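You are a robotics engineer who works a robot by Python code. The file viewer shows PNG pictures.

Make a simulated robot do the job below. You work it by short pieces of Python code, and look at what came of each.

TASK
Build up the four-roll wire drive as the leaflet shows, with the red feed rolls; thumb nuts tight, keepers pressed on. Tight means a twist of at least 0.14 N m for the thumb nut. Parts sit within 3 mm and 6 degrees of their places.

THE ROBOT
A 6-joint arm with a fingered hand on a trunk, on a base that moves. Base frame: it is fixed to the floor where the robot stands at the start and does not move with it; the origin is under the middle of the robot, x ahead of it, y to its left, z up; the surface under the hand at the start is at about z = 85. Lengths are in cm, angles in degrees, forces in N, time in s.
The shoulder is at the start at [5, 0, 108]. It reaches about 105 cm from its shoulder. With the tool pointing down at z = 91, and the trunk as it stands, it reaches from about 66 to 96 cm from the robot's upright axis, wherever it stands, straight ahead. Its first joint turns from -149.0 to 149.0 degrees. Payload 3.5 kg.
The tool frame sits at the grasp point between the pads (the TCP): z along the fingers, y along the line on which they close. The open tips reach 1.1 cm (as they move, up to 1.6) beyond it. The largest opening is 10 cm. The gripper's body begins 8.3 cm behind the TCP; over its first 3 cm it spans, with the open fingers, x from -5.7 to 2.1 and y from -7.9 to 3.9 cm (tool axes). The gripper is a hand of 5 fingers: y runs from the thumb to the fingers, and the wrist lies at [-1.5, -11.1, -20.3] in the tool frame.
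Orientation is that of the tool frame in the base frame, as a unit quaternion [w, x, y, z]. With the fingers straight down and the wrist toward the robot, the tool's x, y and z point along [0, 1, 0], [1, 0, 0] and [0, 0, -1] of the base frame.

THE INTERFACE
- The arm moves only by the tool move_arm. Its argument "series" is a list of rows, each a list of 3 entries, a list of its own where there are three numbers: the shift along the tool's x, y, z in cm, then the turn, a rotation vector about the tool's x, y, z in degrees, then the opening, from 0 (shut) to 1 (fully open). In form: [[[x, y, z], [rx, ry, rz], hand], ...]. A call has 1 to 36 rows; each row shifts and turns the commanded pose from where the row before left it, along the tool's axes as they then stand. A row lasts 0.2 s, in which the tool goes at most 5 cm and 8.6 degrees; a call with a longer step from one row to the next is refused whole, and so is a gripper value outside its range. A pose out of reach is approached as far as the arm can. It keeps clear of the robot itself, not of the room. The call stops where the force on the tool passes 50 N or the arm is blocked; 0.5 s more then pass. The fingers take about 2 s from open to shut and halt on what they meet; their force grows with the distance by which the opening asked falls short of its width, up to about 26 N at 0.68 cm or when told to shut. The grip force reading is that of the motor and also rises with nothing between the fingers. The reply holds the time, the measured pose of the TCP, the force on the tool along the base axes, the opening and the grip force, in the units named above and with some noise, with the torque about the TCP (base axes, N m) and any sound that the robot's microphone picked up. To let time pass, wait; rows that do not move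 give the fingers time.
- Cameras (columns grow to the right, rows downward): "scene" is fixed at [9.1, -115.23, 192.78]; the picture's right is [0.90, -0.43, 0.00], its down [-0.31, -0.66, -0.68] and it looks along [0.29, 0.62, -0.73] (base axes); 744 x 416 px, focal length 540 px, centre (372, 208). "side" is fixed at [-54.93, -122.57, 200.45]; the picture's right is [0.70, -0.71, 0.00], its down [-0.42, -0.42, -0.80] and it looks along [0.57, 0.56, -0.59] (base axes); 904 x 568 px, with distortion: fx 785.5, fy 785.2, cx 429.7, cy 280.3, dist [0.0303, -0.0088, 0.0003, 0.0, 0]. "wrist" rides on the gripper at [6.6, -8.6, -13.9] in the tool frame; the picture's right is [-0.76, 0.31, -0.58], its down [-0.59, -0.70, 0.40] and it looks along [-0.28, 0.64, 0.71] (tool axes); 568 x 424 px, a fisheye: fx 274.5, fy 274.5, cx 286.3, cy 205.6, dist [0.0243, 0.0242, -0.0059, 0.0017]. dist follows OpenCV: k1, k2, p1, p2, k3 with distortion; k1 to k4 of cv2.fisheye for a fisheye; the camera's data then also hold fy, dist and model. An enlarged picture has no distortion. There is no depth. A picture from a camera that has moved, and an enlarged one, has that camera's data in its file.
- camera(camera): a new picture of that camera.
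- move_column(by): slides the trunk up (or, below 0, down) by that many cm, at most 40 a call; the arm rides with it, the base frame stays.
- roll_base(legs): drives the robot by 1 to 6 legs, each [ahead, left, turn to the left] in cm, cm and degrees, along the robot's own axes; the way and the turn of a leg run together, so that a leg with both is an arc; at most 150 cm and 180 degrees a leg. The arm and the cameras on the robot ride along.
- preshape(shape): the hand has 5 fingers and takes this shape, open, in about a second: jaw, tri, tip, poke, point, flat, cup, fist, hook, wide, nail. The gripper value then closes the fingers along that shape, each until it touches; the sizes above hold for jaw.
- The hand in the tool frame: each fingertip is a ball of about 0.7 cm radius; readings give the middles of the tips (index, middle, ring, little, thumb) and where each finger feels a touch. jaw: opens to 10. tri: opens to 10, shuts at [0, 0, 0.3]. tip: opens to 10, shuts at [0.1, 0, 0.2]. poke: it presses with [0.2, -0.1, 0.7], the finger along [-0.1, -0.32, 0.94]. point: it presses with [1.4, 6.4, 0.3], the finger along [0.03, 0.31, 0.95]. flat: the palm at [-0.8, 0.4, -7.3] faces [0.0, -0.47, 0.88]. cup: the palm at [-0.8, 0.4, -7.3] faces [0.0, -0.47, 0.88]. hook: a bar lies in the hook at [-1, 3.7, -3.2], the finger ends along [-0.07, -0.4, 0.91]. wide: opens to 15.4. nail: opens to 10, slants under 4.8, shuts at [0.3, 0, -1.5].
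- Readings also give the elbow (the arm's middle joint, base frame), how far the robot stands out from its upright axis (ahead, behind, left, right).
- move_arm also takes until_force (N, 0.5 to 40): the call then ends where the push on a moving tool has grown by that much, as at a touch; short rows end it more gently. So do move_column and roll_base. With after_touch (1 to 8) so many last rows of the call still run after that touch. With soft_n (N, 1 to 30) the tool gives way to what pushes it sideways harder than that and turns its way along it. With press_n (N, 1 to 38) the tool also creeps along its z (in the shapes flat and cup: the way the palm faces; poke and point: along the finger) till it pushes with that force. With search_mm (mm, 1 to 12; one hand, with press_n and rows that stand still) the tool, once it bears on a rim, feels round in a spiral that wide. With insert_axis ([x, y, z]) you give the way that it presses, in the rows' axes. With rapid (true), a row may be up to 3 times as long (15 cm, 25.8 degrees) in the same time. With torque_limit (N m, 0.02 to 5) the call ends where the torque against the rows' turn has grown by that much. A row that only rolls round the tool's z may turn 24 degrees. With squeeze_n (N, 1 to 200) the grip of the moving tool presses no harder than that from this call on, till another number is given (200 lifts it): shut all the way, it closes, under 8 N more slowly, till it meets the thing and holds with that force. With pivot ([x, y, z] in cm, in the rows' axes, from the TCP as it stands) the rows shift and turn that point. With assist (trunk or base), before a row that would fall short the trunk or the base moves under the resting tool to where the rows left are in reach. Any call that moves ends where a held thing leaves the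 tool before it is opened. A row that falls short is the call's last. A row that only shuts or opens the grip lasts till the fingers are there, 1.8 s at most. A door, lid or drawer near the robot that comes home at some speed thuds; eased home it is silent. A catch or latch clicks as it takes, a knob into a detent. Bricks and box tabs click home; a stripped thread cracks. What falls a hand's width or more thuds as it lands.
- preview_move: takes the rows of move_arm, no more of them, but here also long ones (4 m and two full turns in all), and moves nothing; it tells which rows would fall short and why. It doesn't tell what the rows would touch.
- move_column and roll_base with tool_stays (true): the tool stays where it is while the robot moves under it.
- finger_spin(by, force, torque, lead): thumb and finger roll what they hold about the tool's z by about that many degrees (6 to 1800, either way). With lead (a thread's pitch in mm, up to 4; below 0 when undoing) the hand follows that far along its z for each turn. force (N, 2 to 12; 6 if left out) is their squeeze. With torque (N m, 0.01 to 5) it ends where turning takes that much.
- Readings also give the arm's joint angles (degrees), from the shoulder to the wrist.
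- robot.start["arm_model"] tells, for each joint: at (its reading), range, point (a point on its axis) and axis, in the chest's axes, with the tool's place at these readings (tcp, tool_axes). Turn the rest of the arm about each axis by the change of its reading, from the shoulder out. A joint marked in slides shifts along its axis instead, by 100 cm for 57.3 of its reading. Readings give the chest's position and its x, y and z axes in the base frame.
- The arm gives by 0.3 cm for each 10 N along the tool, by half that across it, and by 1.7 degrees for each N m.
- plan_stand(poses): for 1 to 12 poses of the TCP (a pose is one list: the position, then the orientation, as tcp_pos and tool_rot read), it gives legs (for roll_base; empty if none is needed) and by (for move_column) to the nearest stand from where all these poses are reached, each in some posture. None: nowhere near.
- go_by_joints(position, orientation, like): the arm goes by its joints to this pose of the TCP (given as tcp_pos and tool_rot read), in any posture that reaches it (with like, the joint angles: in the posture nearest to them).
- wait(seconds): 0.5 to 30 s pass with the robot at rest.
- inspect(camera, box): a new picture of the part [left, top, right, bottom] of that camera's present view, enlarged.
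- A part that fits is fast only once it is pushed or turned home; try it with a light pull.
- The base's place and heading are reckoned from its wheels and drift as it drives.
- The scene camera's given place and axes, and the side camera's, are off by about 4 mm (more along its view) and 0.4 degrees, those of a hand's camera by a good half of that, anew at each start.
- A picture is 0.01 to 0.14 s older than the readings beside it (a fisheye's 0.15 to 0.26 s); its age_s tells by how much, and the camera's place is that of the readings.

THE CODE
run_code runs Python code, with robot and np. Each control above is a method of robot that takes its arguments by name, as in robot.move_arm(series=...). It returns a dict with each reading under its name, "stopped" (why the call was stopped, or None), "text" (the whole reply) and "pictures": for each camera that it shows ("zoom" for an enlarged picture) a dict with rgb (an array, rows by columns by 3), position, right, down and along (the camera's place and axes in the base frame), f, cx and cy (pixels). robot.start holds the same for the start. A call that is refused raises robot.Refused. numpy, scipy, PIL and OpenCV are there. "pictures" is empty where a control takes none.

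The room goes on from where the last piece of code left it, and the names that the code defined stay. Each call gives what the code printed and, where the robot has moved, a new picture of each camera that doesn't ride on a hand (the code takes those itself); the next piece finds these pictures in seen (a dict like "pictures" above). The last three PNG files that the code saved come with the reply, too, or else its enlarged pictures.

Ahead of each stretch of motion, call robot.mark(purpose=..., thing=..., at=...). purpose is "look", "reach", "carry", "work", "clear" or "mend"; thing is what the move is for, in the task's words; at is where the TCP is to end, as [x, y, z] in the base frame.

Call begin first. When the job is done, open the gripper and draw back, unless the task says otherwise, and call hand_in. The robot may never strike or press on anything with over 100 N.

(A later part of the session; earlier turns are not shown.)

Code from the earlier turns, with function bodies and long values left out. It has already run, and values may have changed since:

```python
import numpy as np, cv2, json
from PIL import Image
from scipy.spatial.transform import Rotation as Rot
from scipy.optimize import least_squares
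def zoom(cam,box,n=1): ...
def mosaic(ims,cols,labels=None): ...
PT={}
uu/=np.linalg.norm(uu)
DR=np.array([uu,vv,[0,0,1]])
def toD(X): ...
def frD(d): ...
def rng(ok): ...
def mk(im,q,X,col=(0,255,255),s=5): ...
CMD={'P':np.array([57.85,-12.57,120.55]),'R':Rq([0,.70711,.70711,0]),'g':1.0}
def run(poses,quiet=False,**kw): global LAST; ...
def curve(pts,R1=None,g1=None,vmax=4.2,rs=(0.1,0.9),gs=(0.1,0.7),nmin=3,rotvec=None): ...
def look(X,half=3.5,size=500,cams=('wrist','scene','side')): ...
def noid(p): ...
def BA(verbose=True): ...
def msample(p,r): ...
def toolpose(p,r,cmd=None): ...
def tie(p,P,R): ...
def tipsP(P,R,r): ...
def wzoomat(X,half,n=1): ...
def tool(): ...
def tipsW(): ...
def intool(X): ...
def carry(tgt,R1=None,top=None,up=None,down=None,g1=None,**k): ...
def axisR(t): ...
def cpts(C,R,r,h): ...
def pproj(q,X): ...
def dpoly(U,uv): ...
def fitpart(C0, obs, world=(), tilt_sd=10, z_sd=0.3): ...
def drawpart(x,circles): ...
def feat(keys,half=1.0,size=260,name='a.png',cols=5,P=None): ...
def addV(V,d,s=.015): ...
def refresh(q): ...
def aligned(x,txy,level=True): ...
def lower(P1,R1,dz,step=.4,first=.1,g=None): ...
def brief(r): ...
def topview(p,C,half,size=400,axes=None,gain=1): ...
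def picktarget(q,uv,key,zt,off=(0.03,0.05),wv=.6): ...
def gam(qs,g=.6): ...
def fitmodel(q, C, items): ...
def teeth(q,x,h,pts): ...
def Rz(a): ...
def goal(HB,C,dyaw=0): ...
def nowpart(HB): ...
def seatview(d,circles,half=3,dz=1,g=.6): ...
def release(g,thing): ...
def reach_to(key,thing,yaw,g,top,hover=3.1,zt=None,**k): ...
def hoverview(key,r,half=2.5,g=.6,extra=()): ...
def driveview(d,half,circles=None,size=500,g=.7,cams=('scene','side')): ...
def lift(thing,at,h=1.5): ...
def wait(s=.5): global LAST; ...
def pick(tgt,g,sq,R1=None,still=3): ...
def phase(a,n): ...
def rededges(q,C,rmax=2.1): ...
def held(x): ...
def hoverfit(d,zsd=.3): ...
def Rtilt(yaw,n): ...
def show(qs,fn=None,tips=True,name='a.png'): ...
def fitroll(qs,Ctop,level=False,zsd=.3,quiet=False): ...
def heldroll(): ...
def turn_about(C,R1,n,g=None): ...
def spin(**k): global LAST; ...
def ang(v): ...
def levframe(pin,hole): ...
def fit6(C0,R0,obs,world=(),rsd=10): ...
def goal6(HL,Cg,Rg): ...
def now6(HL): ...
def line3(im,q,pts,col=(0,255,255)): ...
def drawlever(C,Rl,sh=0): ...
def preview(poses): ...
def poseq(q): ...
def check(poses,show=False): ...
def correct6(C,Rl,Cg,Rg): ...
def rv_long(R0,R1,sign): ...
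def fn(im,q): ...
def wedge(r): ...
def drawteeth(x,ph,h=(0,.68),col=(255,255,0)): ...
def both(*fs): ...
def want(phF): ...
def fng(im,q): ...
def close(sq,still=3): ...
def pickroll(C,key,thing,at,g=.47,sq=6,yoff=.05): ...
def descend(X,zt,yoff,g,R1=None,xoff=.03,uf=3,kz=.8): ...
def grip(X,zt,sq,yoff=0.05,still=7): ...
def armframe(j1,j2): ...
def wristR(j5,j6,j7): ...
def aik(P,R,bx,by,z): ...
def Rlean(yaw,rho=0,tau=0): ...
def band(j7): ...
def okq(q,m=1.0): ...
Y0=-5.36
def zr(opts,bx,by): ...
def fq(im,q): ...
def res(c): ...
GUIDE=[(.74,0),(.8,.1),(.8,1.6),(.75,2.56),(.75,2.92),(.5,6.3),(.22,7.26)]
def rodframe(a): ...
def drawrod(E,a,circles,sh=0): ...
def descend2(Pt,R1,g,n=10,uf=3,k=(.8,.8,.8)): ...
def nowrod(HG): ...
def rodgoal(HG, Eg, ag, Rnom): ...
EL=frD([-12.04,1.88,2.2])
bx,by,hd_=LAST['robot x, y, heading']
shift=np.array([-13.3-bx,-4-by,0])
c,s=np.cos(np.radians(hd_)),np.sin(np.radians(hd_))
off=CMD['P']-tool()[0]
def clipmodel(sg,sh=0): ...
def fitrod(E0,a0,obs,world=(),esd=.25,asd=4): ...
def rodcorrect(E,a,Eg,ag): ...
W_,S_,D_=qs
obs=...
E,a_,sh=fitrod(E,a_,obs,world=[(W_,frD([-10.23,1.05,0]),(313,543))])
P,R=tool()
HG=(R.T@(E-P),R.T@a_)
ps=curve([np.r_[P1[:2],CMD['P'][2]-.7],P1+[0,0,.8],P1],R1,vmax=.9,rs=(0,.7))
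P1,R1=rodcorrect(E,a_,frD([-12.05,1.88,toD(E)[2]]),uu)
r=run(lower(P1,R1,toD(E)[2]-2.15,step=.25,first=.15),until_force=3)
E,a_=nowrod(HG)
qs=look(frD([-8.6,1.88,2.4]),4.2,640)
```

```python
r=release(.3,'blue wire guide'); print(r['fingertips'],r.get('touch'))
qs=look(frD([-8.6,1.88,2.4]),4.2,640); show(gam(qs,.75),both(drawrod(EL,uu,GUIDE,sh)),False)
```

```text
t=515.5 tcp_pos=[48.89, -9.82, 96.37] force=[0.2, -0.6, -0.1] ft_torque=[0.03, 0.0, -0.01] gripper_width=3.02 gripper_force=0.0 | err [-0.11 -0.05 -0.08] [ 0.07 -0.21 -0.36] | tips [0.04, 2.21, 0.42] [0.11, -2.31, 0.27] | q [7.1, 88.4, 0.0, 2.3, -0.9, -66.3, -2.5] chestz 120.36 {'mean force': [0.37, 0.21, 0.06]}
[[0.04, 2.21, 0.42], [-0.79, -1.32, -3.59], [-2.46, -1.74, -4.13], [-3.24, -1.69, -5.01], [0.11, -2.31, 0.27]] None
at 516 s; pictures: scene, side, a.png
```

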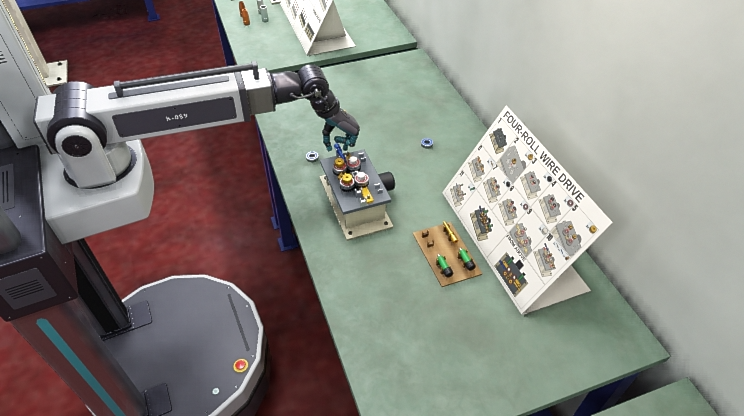

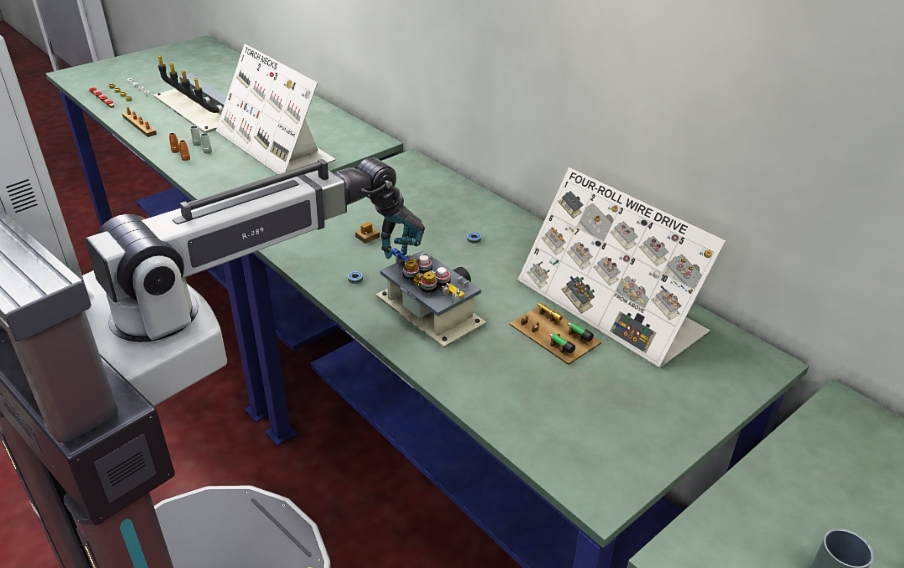

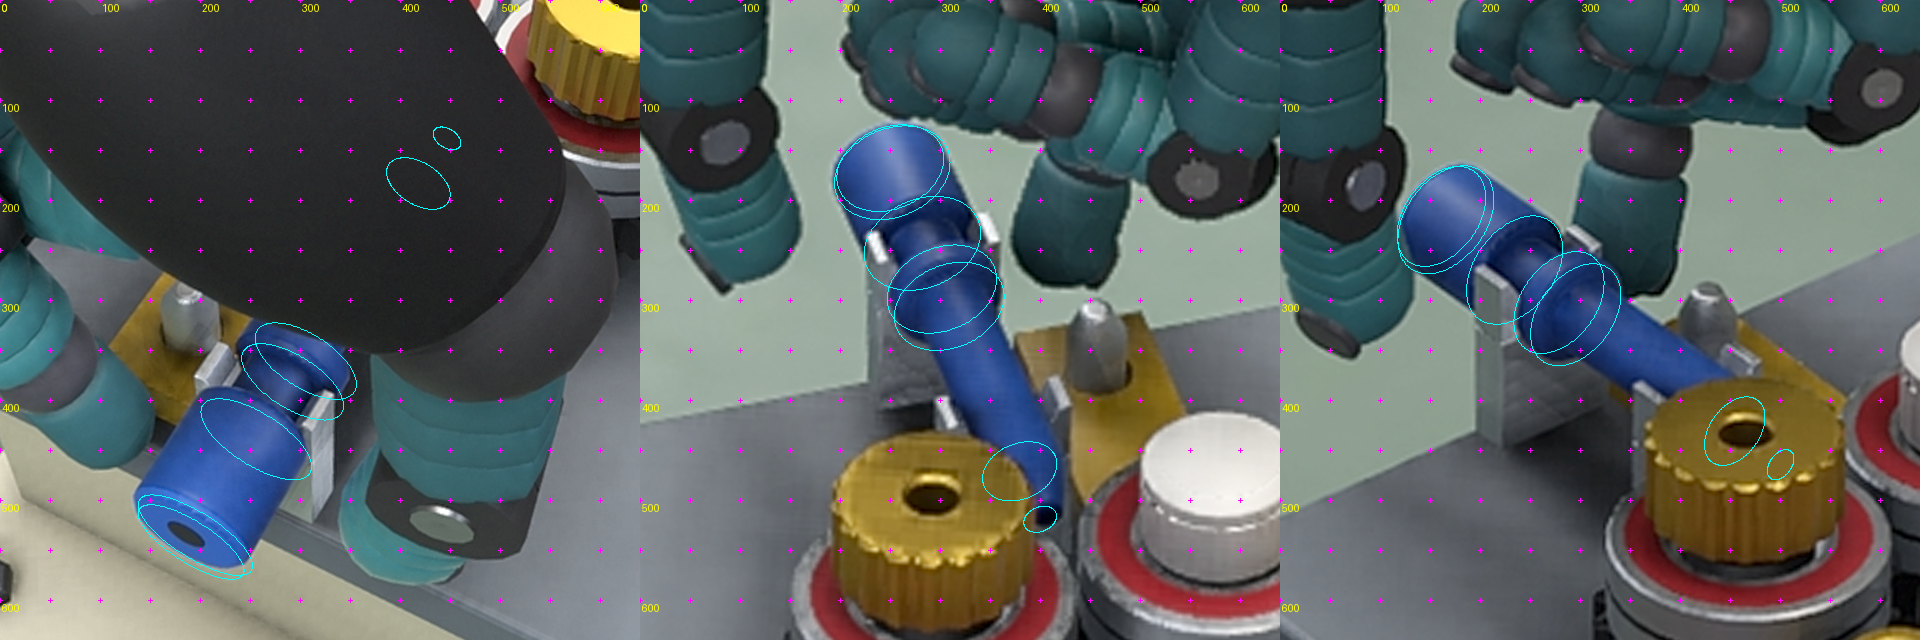

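```python
qm=look(np.array([59.6,13.4,87.3]),3.2,900,('scene','side'))
def fm(im,q): line3(im,q,[PT[k] for k in ('gFL','gBL','gBR','gFR','gFL')])
show(gam(qm,.7),fm,False)
p=zoom('side',[672,270,722,302],3); q2=zoom('scene',[540,195,602,262],3)
mosaic([Image.fromarray(p['rgb']).resize((904,568)),Image.fromarray(q2['rgb']).resize((904,568))],2).save('b.png')
qsck=look(frD([0,3,2]),3.4,900,('scene','side'))
def fs(im,q): line3(im,q,[PT[k] for k in ('sFL','sBL','sBR','sFR','sFL')])
show(gam(qsck,.7),fs,False,name='c.png'); print([toD(PT[k]) for k in ('sFL','sBL','sBR','sFR')])
```

```text
[array([-0.85,  2.42,  1.66]), array([-0.87,  4.17,  1.66]), array([0.89, 4.18, 1.66]), array([0.89, 2.42, 1.66])]
at 516 s; pictures: a.png, b.png, c.png
```

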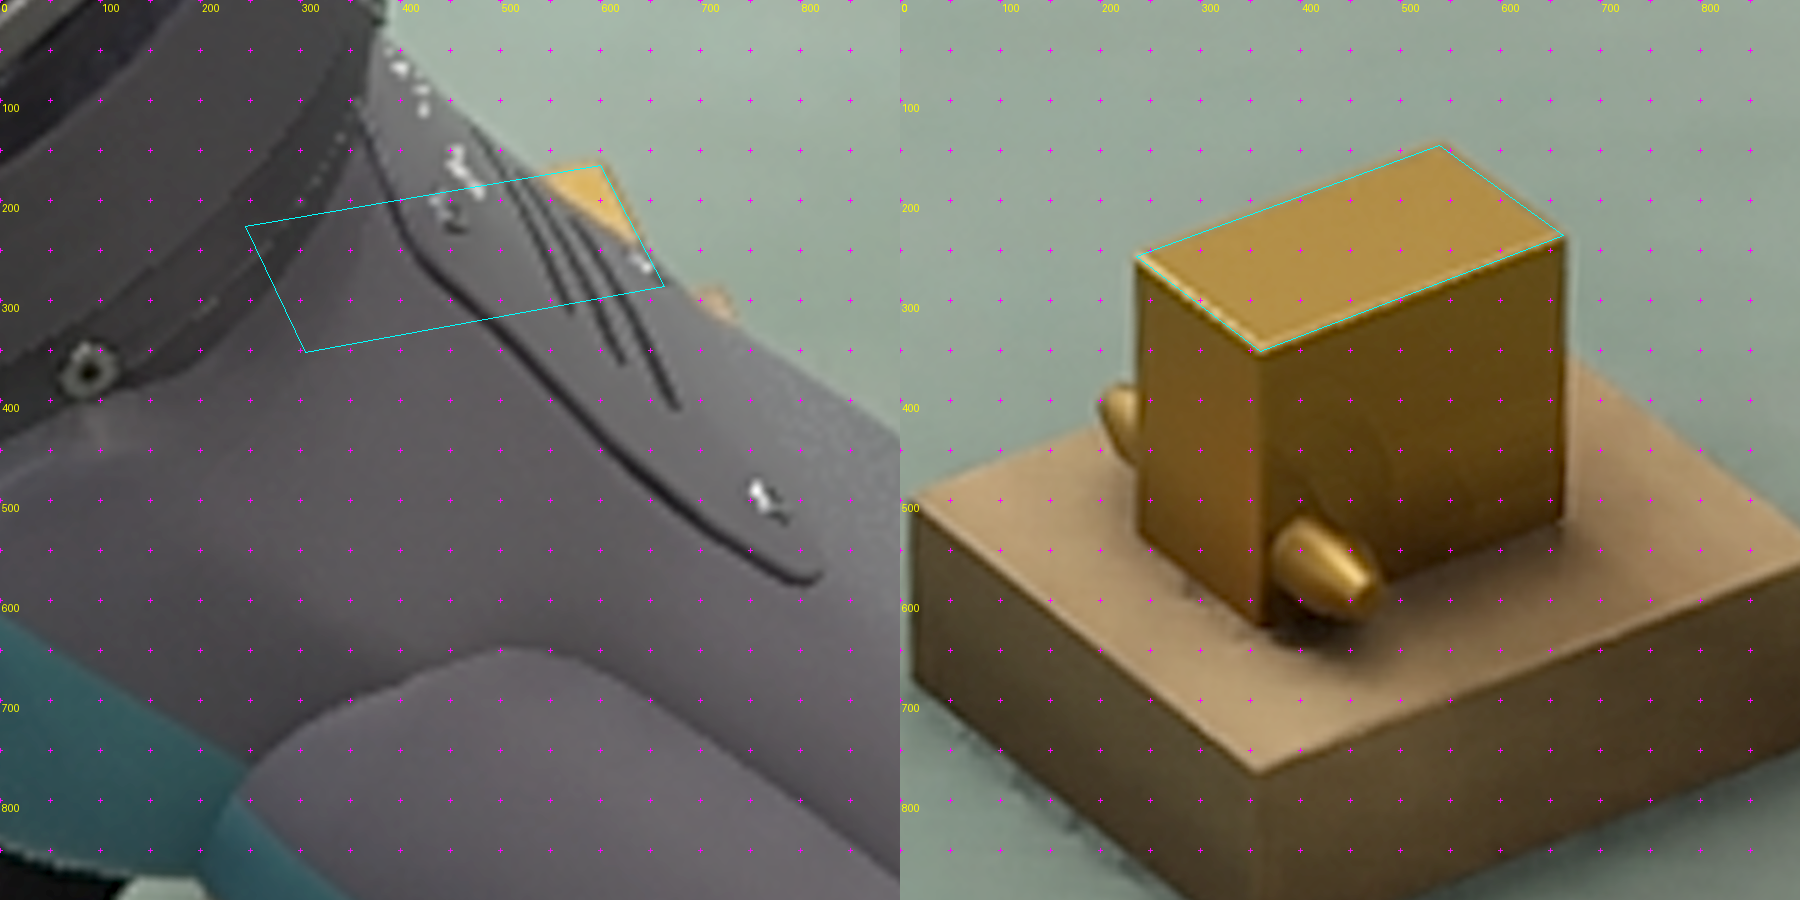

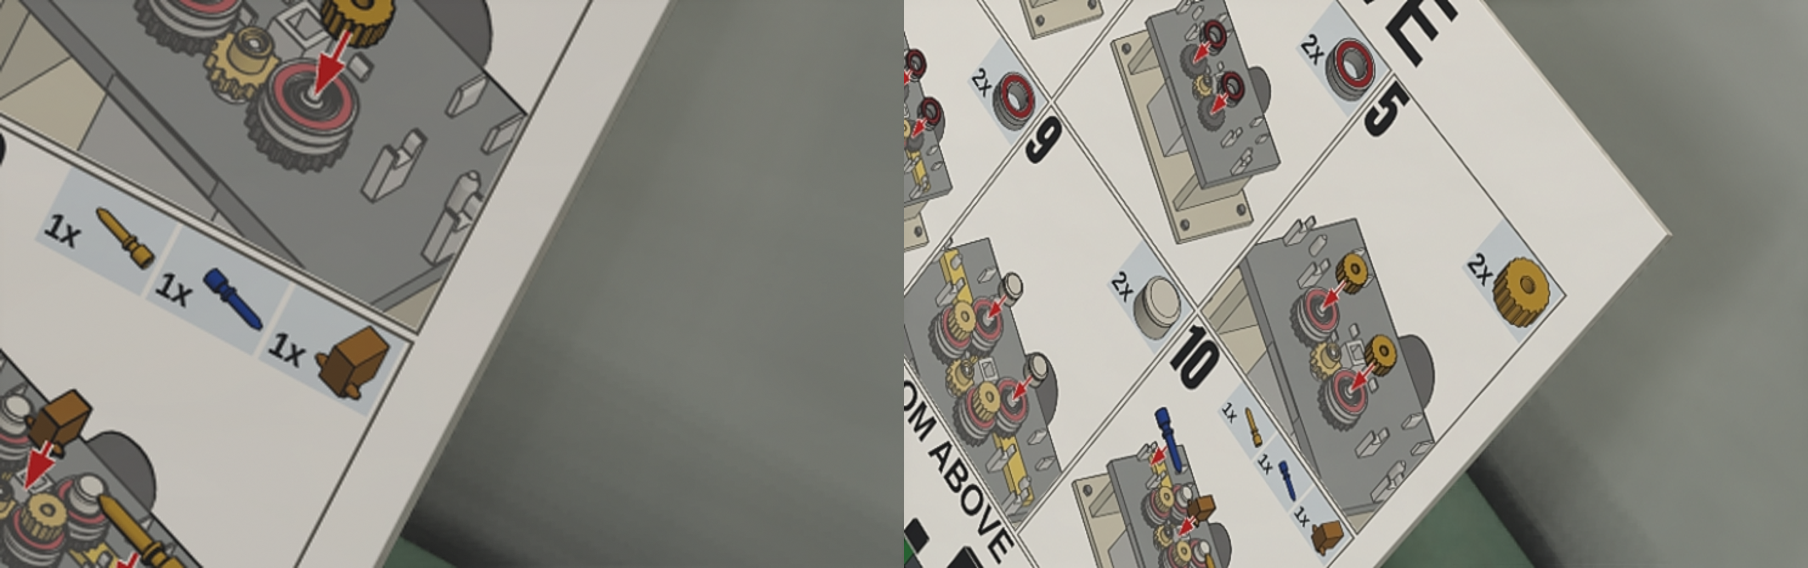

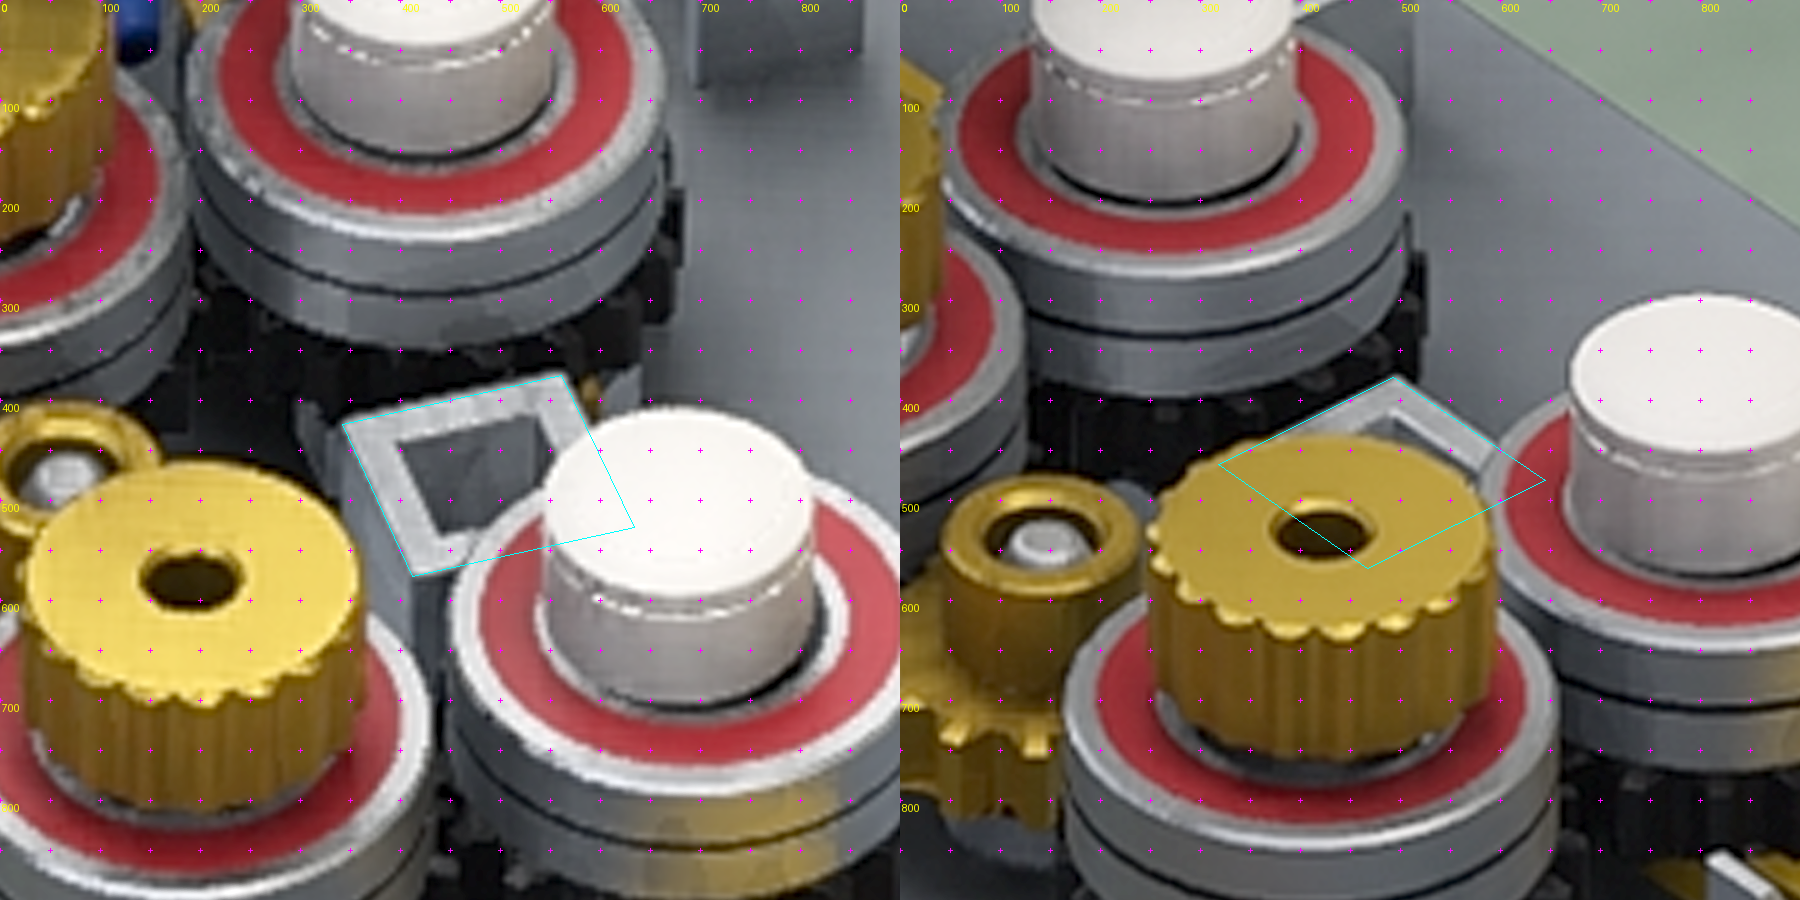

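```python
Gc=np.mean([PT[k] for k in ('gFL','gBL','gBR','gFR')],0); print(Gc)
Rm=Rlean(Y0,3); Pm=Gc-[0,0,.47]-Rm@[.05,0,.33]
ps=carry(Pm+[0,0,3],Rm,top=103,g1=.38,rs=(.25,.85),gs=(.35,.7),down=6); assert check(ps)
print(np.array([np.r_[toD(p),g] for p,R,g in ps]).round(1))
assert all(np.linalg.norm((p-CMD['P'])[:2])<.45 for p,R,g in ps if p[2]<98.4 and p[1]<-2)
robot.mark(purpose='reach',thing='middle wire guide',at=[float(v) for v in Pm.round(1)])
r=run(ps)
qs=look(Gc-[0,0,.8],3,640); show(gam(qs,.7),fm,True)
qe=look(frD([-8.4,1.88,2.3]),4.4,800,('scene','side')); show(gam(qe,.75),drawrod(EL,uu,GUIDE),False,name='b.png')
```

```text
[59.65 13.46 88.95]
[[-10.9   2.    3.3   0.3]
 [-11.1   2.1   5.5   0.3]
 [-13.7   3.    7.4   0.3]
 [-17.5   4.3   7.2   0.3]
 [-21.3   5.7   6.6   0.3]
 [-25.1   7.    5.8   0.3]
 [-28.8   8.3   4.8   0.4]
 [-32.3   9.6   3.3   0.4]
 [-34.7  10.4   0.8   0.4]
 [-34.9  10.5  -1.4   0.4]
 [-34.9  10.5  -2.1   0.4]]
t=518.1 tcp_pos=[59.69, 13.49, 91.8] force=[-0.9, -0.2, -0.1] ft_torque=[-0.02, 0.01, -0.01] gripper_width=3.57 gripper_force=0.0 | err [ 0.02  0.08 -0.01] [-0.32 -0.23 -0.15] | tips [-0.03, 2.58, 0.42] [0.03, -2.66, 0.37] | q [-16.1, 82.7, 0.0, 7.3, -15.5, -51.5, 27.8] chestz 120.32 {}
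at 518 s; pictures: scene, side, a.png, b.png
```

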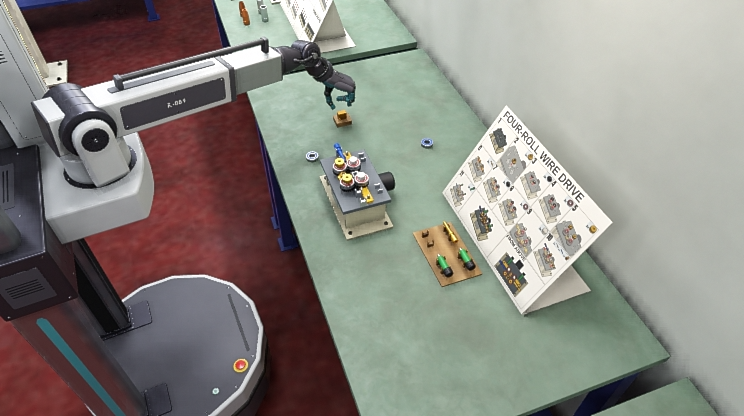

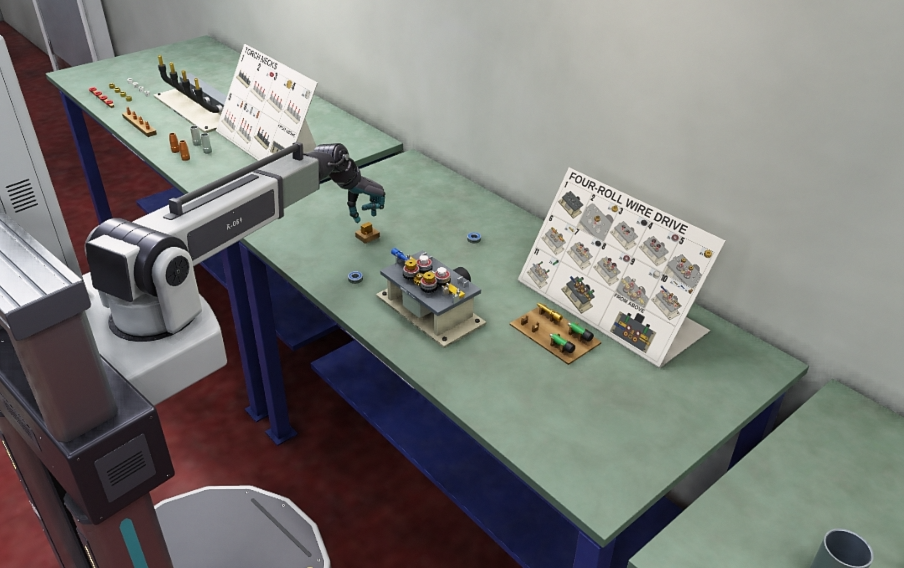

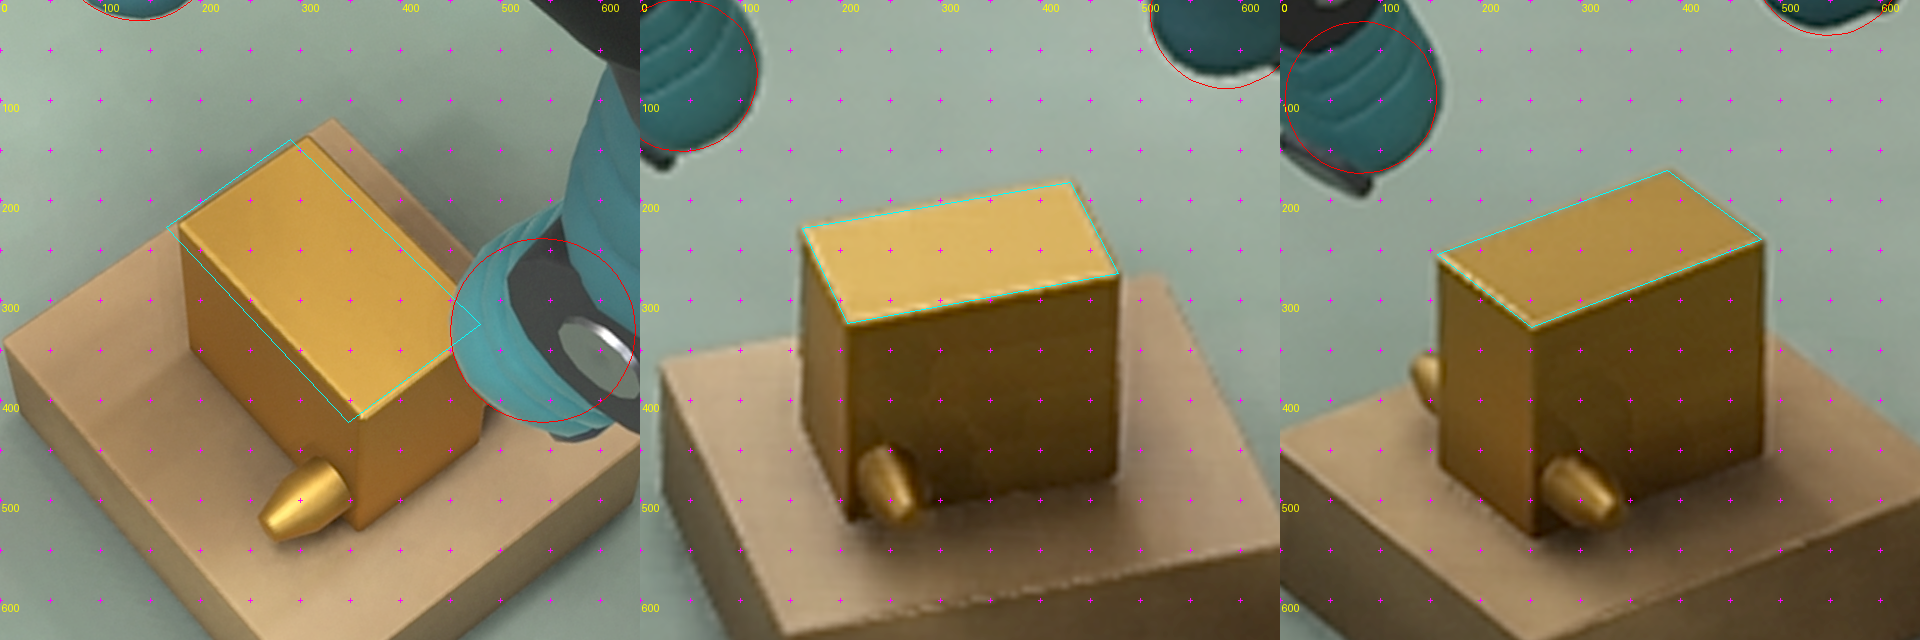

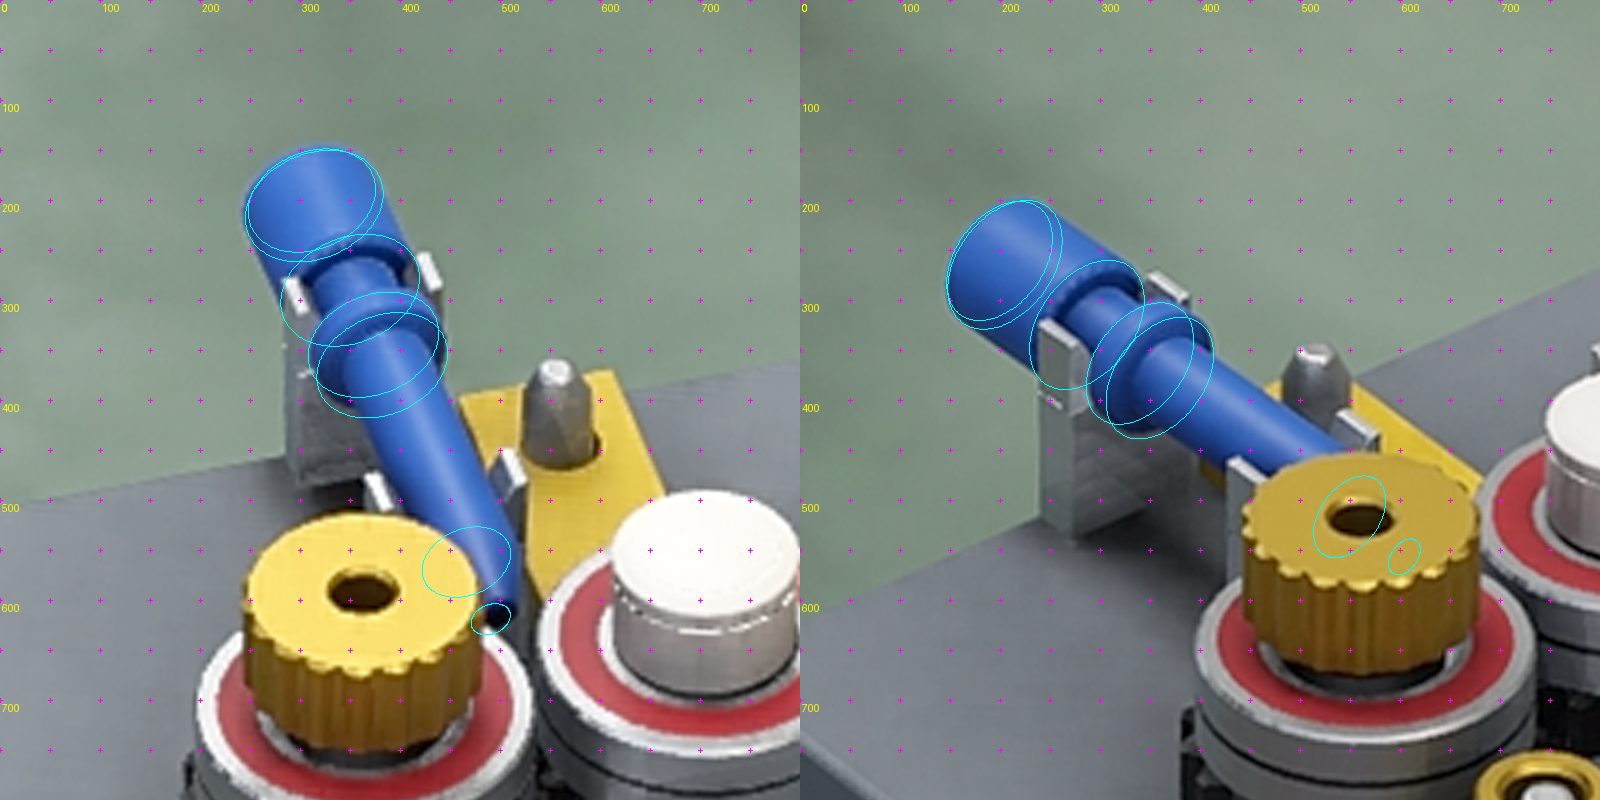

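```python
print({k:np.round(v,2) for k,v in PT.items()})
qs=look(Gc,3.5,500); show(qs,fm)
print(tool(), Pm, CMD)
```

```text
{'blue1': array([44.75,  1.19, 86.17]), 'blue2': array([78.42, -8.31, 86.17]), 'gBL': array([61.02, 14.09, 88.95]), 'gBR': array([60.91, 12.6 , 88.95]), 'gFL': array([58.41, 14.34, 88.95]), 'gFR': array([58.27, 12.81, 88.95]), 'gearA': array([74.14,  4.59, 86.97]), 'gearB': array([63.28,  2.44, 86.98]), 'gearC': array([68.72,  1.85, 86.98]), 'gearD': array([ 40.7 , -61.54,  86.98]), 'keepA': array([ 87.52, -16.06,  86.17]), 'keepB': array([ 33.25, -55.4 ,  86.17]), 'levAhole': array([68.14, -9.44, 85.79]), 'levApin': array([ 65.91, -14.59,  88.71]), 'nutA': array([55.29, 22.07, 86.43]), 'nutB': array([ 32.28, -62.59,  86.43]), 'pBL': array([ 56.26, -10.96,  93.91]), 'pBR': array([ 54.35, -31.54,  93.92]), 'pFL': array([43.39, -9.81, 93.92]), 'pFR': array([ 41.52, -30.36,  93.92]), 'pinion': array([ 36.92, -39.46,  86.74]), 'pivL': array([ 50.58, -11.99,  95.88]), 'pivR': array([ 48.94, -29.49,  95.88]), 'rollA': array([42.42, 14.18, 86.17]), 'rollB': array([ 75.47, -16.04,  86.18]), 'rollC': array([ 52.53, -61.65,  86.18]), 'rollD': array([ 39.66, -68.91,  86.17]), 'sBL': array([ 50.22, -19.91,  95.58]), 'sBR': array([ 50.07, -21.67,  95.58]), 'sFL': array([ 48.48, -19.77,  95.58]), 'sFR': array([ 48.32, -21.5 ,  95.58]), 'studL': array([ 46.29, -17.21,  97.52]), 'studM': array([ 45.99, -20.37,  96.51]), 'studR': array([ 45.69, -23.58,  97.51]), 'tip0_0': array([ 79.12,  -8.93, 120.53]), 'tip0_1': array([ 79.36, -10.61, 120.09]), 'tip0_2': array([ 79.35, -12.32, 120.5 ]), 'tip0_3': array([ 78.95, -13.8 , 122.63]), 'tip0_4': array([ 67.8 ,  -9.59, 120.15]), 'blueEnd': array([ 59.57, -45.57,  87.2 ]), 'brassEnd': array([ 65.64, -46.13,  87.2 ]), 'levBhole':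 array([ 44.62, -37.23,  85.79]), 'levBpin': array([ 45.79, -42.68,  88.71]), 'tBR': array([ 67.12, -56.47,  85.44]), 'tFL': array([ 57.87, -37.61,  85.43]), 'tipI1': array([ 38.82, -40.44,  89.87]), 'tipT1': array([ 35.12, -38.42,  90.1 ]), 'wtipI1': array([ 38.8 , -40.45,  89.84]), 'tipI2': array([ 38.55, -40.31,  86.29]), 'tipT2': array([ 35.36, -38.48,  86.4 ]), 'wtipI2': array([ 38.57, -40.32,  86.29]), 'heldroll1': array([ 75.52, -15.98,  87.55]), 'rollB2': array([75.68, -0.73, 86.18]), 'blueTip': array([ 60.26, -38.36,  87.2 ]), 'brassTip': array([ 66.32, -38.9 ,  87.2 ])}
(array([59.65, 13.44, 91.78]), array([[ 0.1 ,  0.99, -0.05],
       [ 1.  , -0.1 , -0.  ],
       [-0.  , -0.05, -1.  ]])) [59.67 13.41 88.81] {'P': array([59.67, 13.41, 91.81]), 'R': array([[ 0.09,  0.99, -0.05],
       [ 1.  , -0.09,  0.  ],
       [-0.  , -0.05, -1.  ]]), 'g': np.float64(0.38)}
at 518 s; pictures: a.png
```

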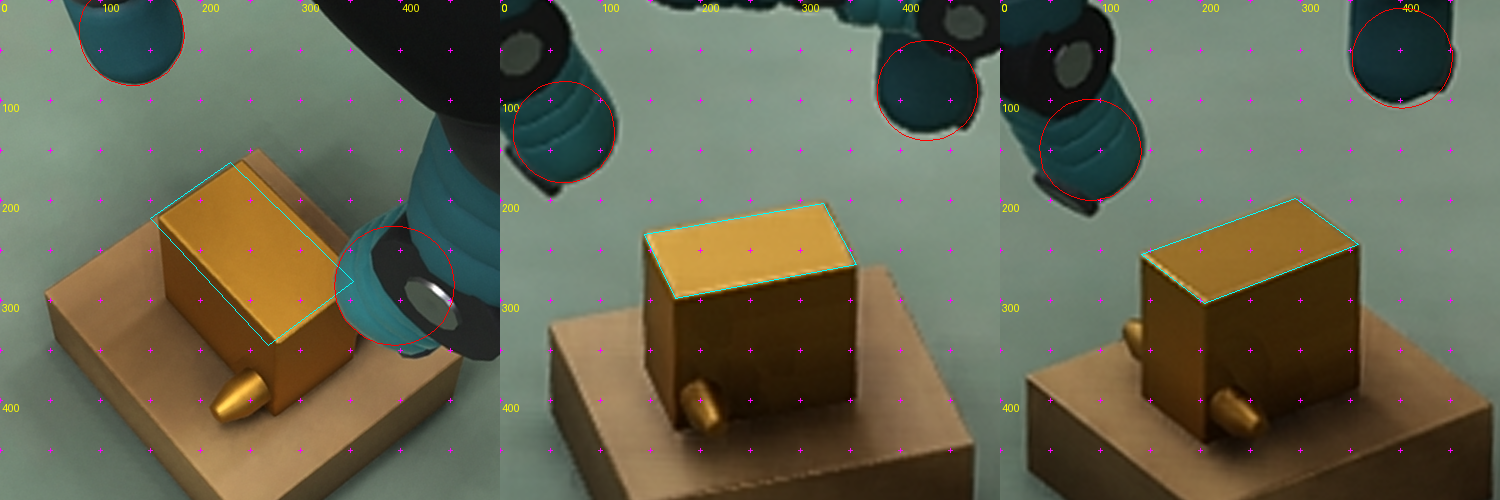

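```python
Gc2=Gc+[0,-.08,0]; Pm2=Pm+[0,-.08,0]
robot.mark(purpose='reach',thing='middle guide',at=[float(v) for v in Pm2.round(1)])
r=descend2(Pm2,Rm,.38)
print(tool()[0], intool(Gc2), r.get('touch'))
qs=look(Gc,3.0,500); show(qs,fm)
```

```text
t=520.4 tcp_pos=[59.82, 13.21, 88.75] force=[0.2, 0.3, -0.1] ft_torque=[0.01, -0.01, 0.03] gripper_width=3.57 gripper_force=0.1 | err [ 0.14 -0.1  -0.08] [-0.32 -0.23 -0.15] | tips [-0.03, 2.58, 0.42] [0.03, -2.66, 0.37] | q [-15.9, 79.9, 0.0, 7.5, -16.0, -48.8, 28.5] chestz 120.32 {}
[59.73 13.24 88.77] [ 0.13 -0.1  -0.18] None
at 520 s; pictures: scene, side, a.png
```

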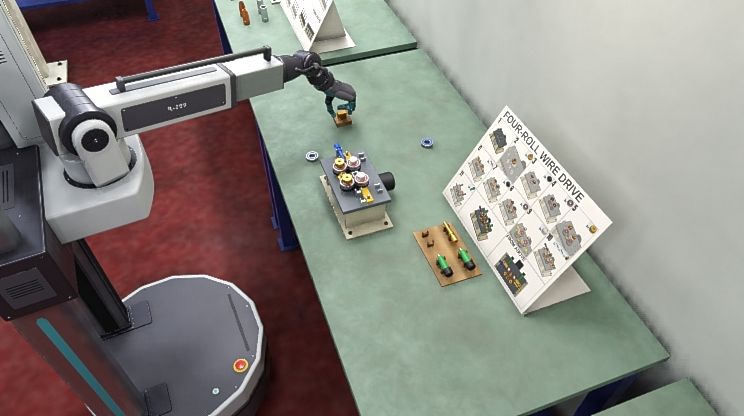

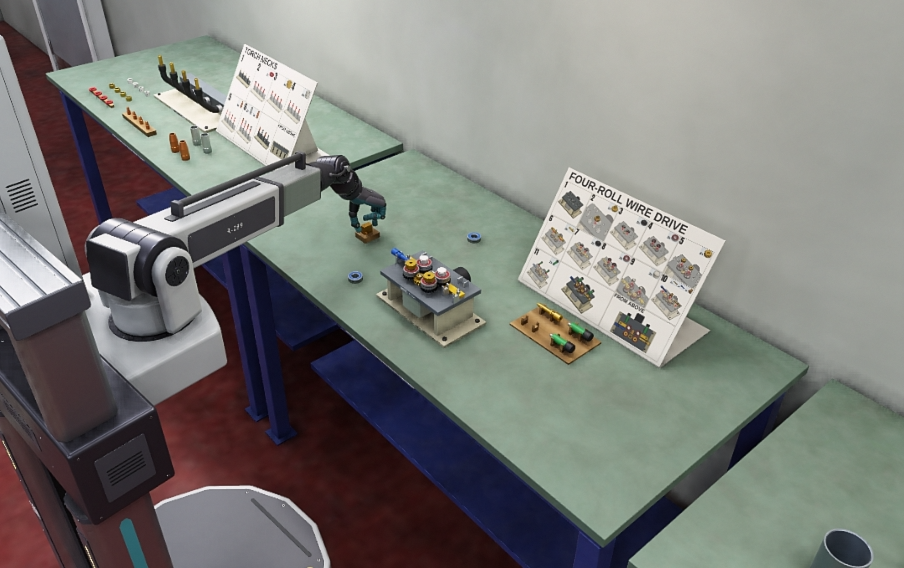

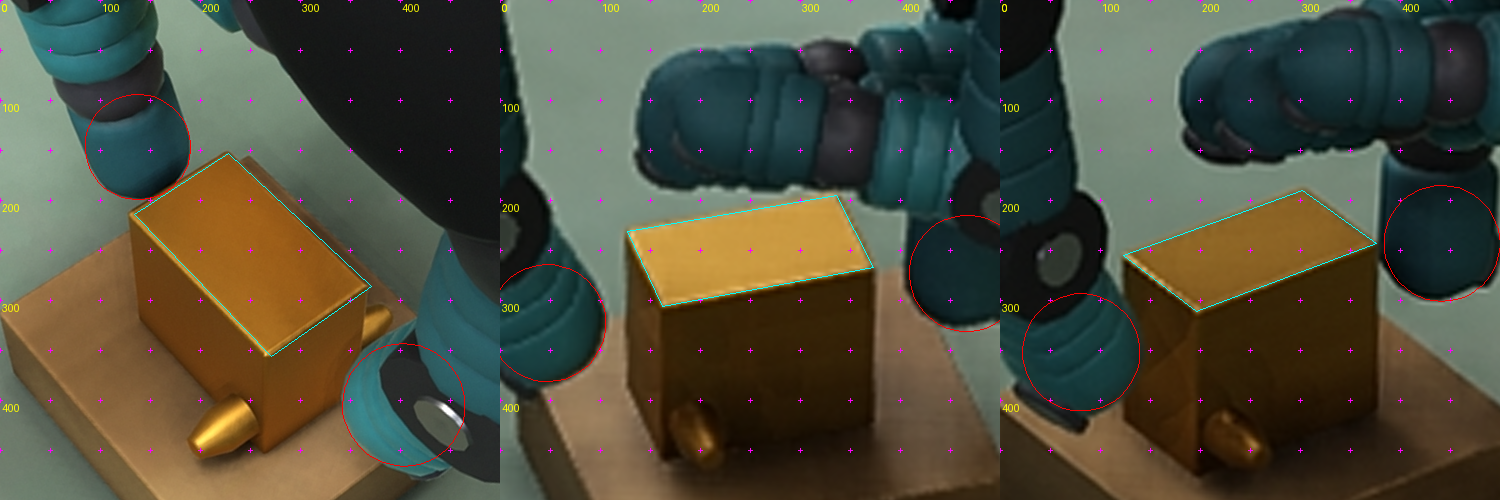

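```python
P,R=tool(); e=intool(Gc); print(e)
P2=CMD['P']+R@[e[0]-.04,e[1]+.04,0]
r=run([(P2,CMD['R'],CMD['g'])]+[(P2,CMD['R'],0)]*9,squeeze_n=8); print(r['fingertips'],r.get('touch'))
print(tool()[0], intool(Gc))
qs=look(Gc,3.0,500); show(qs,fm)
```

```text
[ 0.21 -0.11 -0.18]
t=522.9 tcp_pos=[59.59, 13.36, 88.94] force=[0.6, 0.1, 1.6] ft_torque=[0.03, -0.01, 0.02] gripper_width=2.21 gripper_force=7.6 | err [-0.04 -0.12  0.1 ] [-0.32 -0.39 -0.15] | tips [0.07, 1.81, 0.38] [-0.08, -1.91, 0.3] | q [-16.0, 80.0, 0.0, 7.5, -16.1, -48.8, 28.7] chestz 120.32 {'mean force': [0.0, -0.63, 0.34], 'touch': [[0.13, 1.3, 0.44], None, None, None, [0.03, -1.35, 0.15]]}
[[0.07, 1.81, 0.38], [-0.8, -1.58, -4.8], [-2.24, -2.0, -5.38], [-3.22, -1.75, -6.25], [-0.08, -1.91, 0.3]] [[0.13, 1.3, 0.44], None, None, None, [0.03, -1.35, 0.15]]
[59.59 13.32 88.86] [ 0.14  0.05 -0.1 ]
at 523 s; pictures: scene, side, a.png
```

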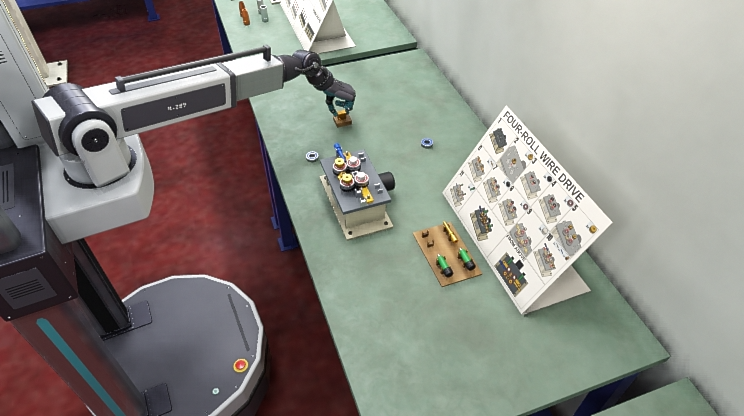

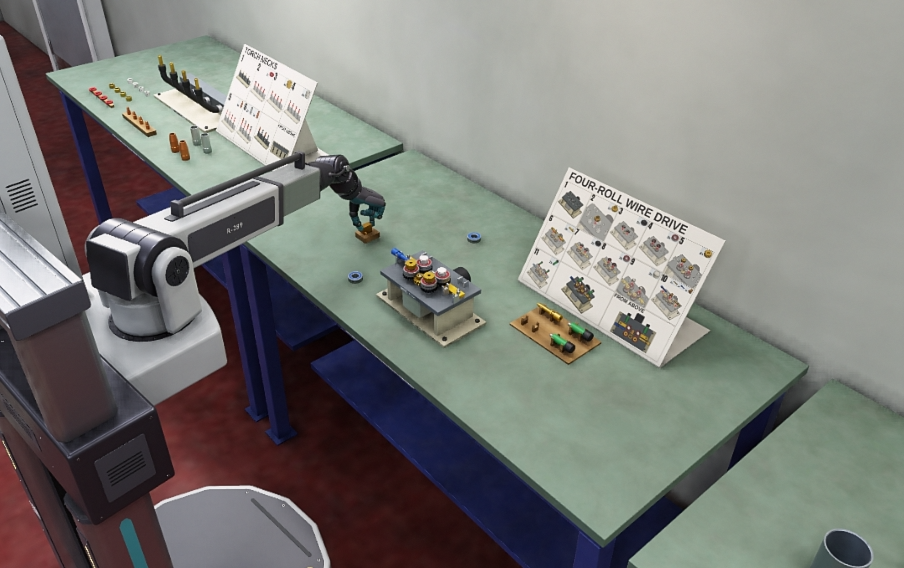

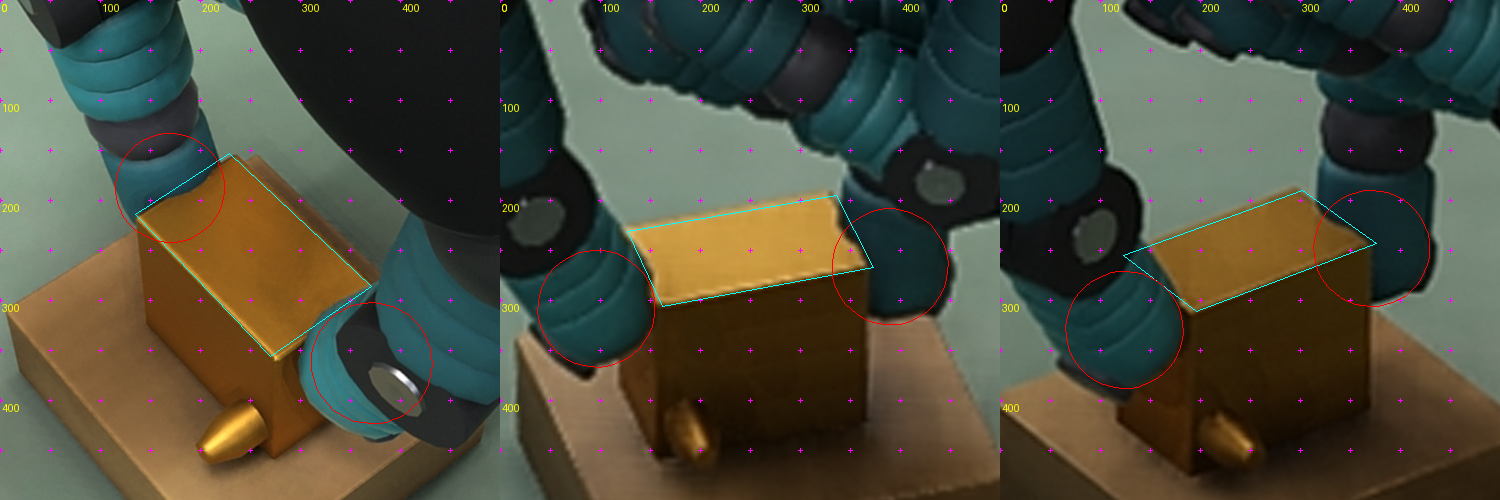

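```python
Ptgt=frD([0,2.85,4.0])
robot.mark(purpose='carry',thing='middle guide',at=[float(v) for v in np.round(Ptgt,1)])
P=CMD['P'].copy();R=CMD['R']
r=run([(P+[0,0,z],R,0) for z in (.1,.35,.75,1.25,1.8,2.3,2.65,2.8)],until_force=6)
print(r['fingertips'],r.get('touch'),tool()[0])
qs=gam(look(Gc+[0,0,1.0],3.0,500),.7); show(qs,None)
```

```text
t=525.0 tcp_pos=[59.69, 13.32, 91.62] force=[0.0, 0.2, -0.7] ft_torque=[0.02, 0.0, 0.01] gripper_width=2.17 gripper_force=8.1 | err [ 0.06 -0.16 -0.02] [-0.32 -0.23 -0.15] | tips [0.07, 1.81, 0.38] [-0.08, -1.91, 0.3] | q [-16.0, 82.5, 0.0, 7.2, -15.5, -51.3, 27.7] chestz 120.32 {'touch': [[0.09, 1.39, 0.39], None, None, None, [0.04, -1.28, 0.24]]}
[[0.07, 1.81, 0.38], [-0.8, -1.58, -4.8], [-2.24, -2.0, -5.38], [-3.22, -1.75, -6.25], [-0.08, -1.91, 0.3]] [[0.09, 1.39, 0.39], None, None, None, [0.04, -1.28, 0.24]] [59.69 13.42 91.63]
at 525 s; pictures: scene, side, a.png
```

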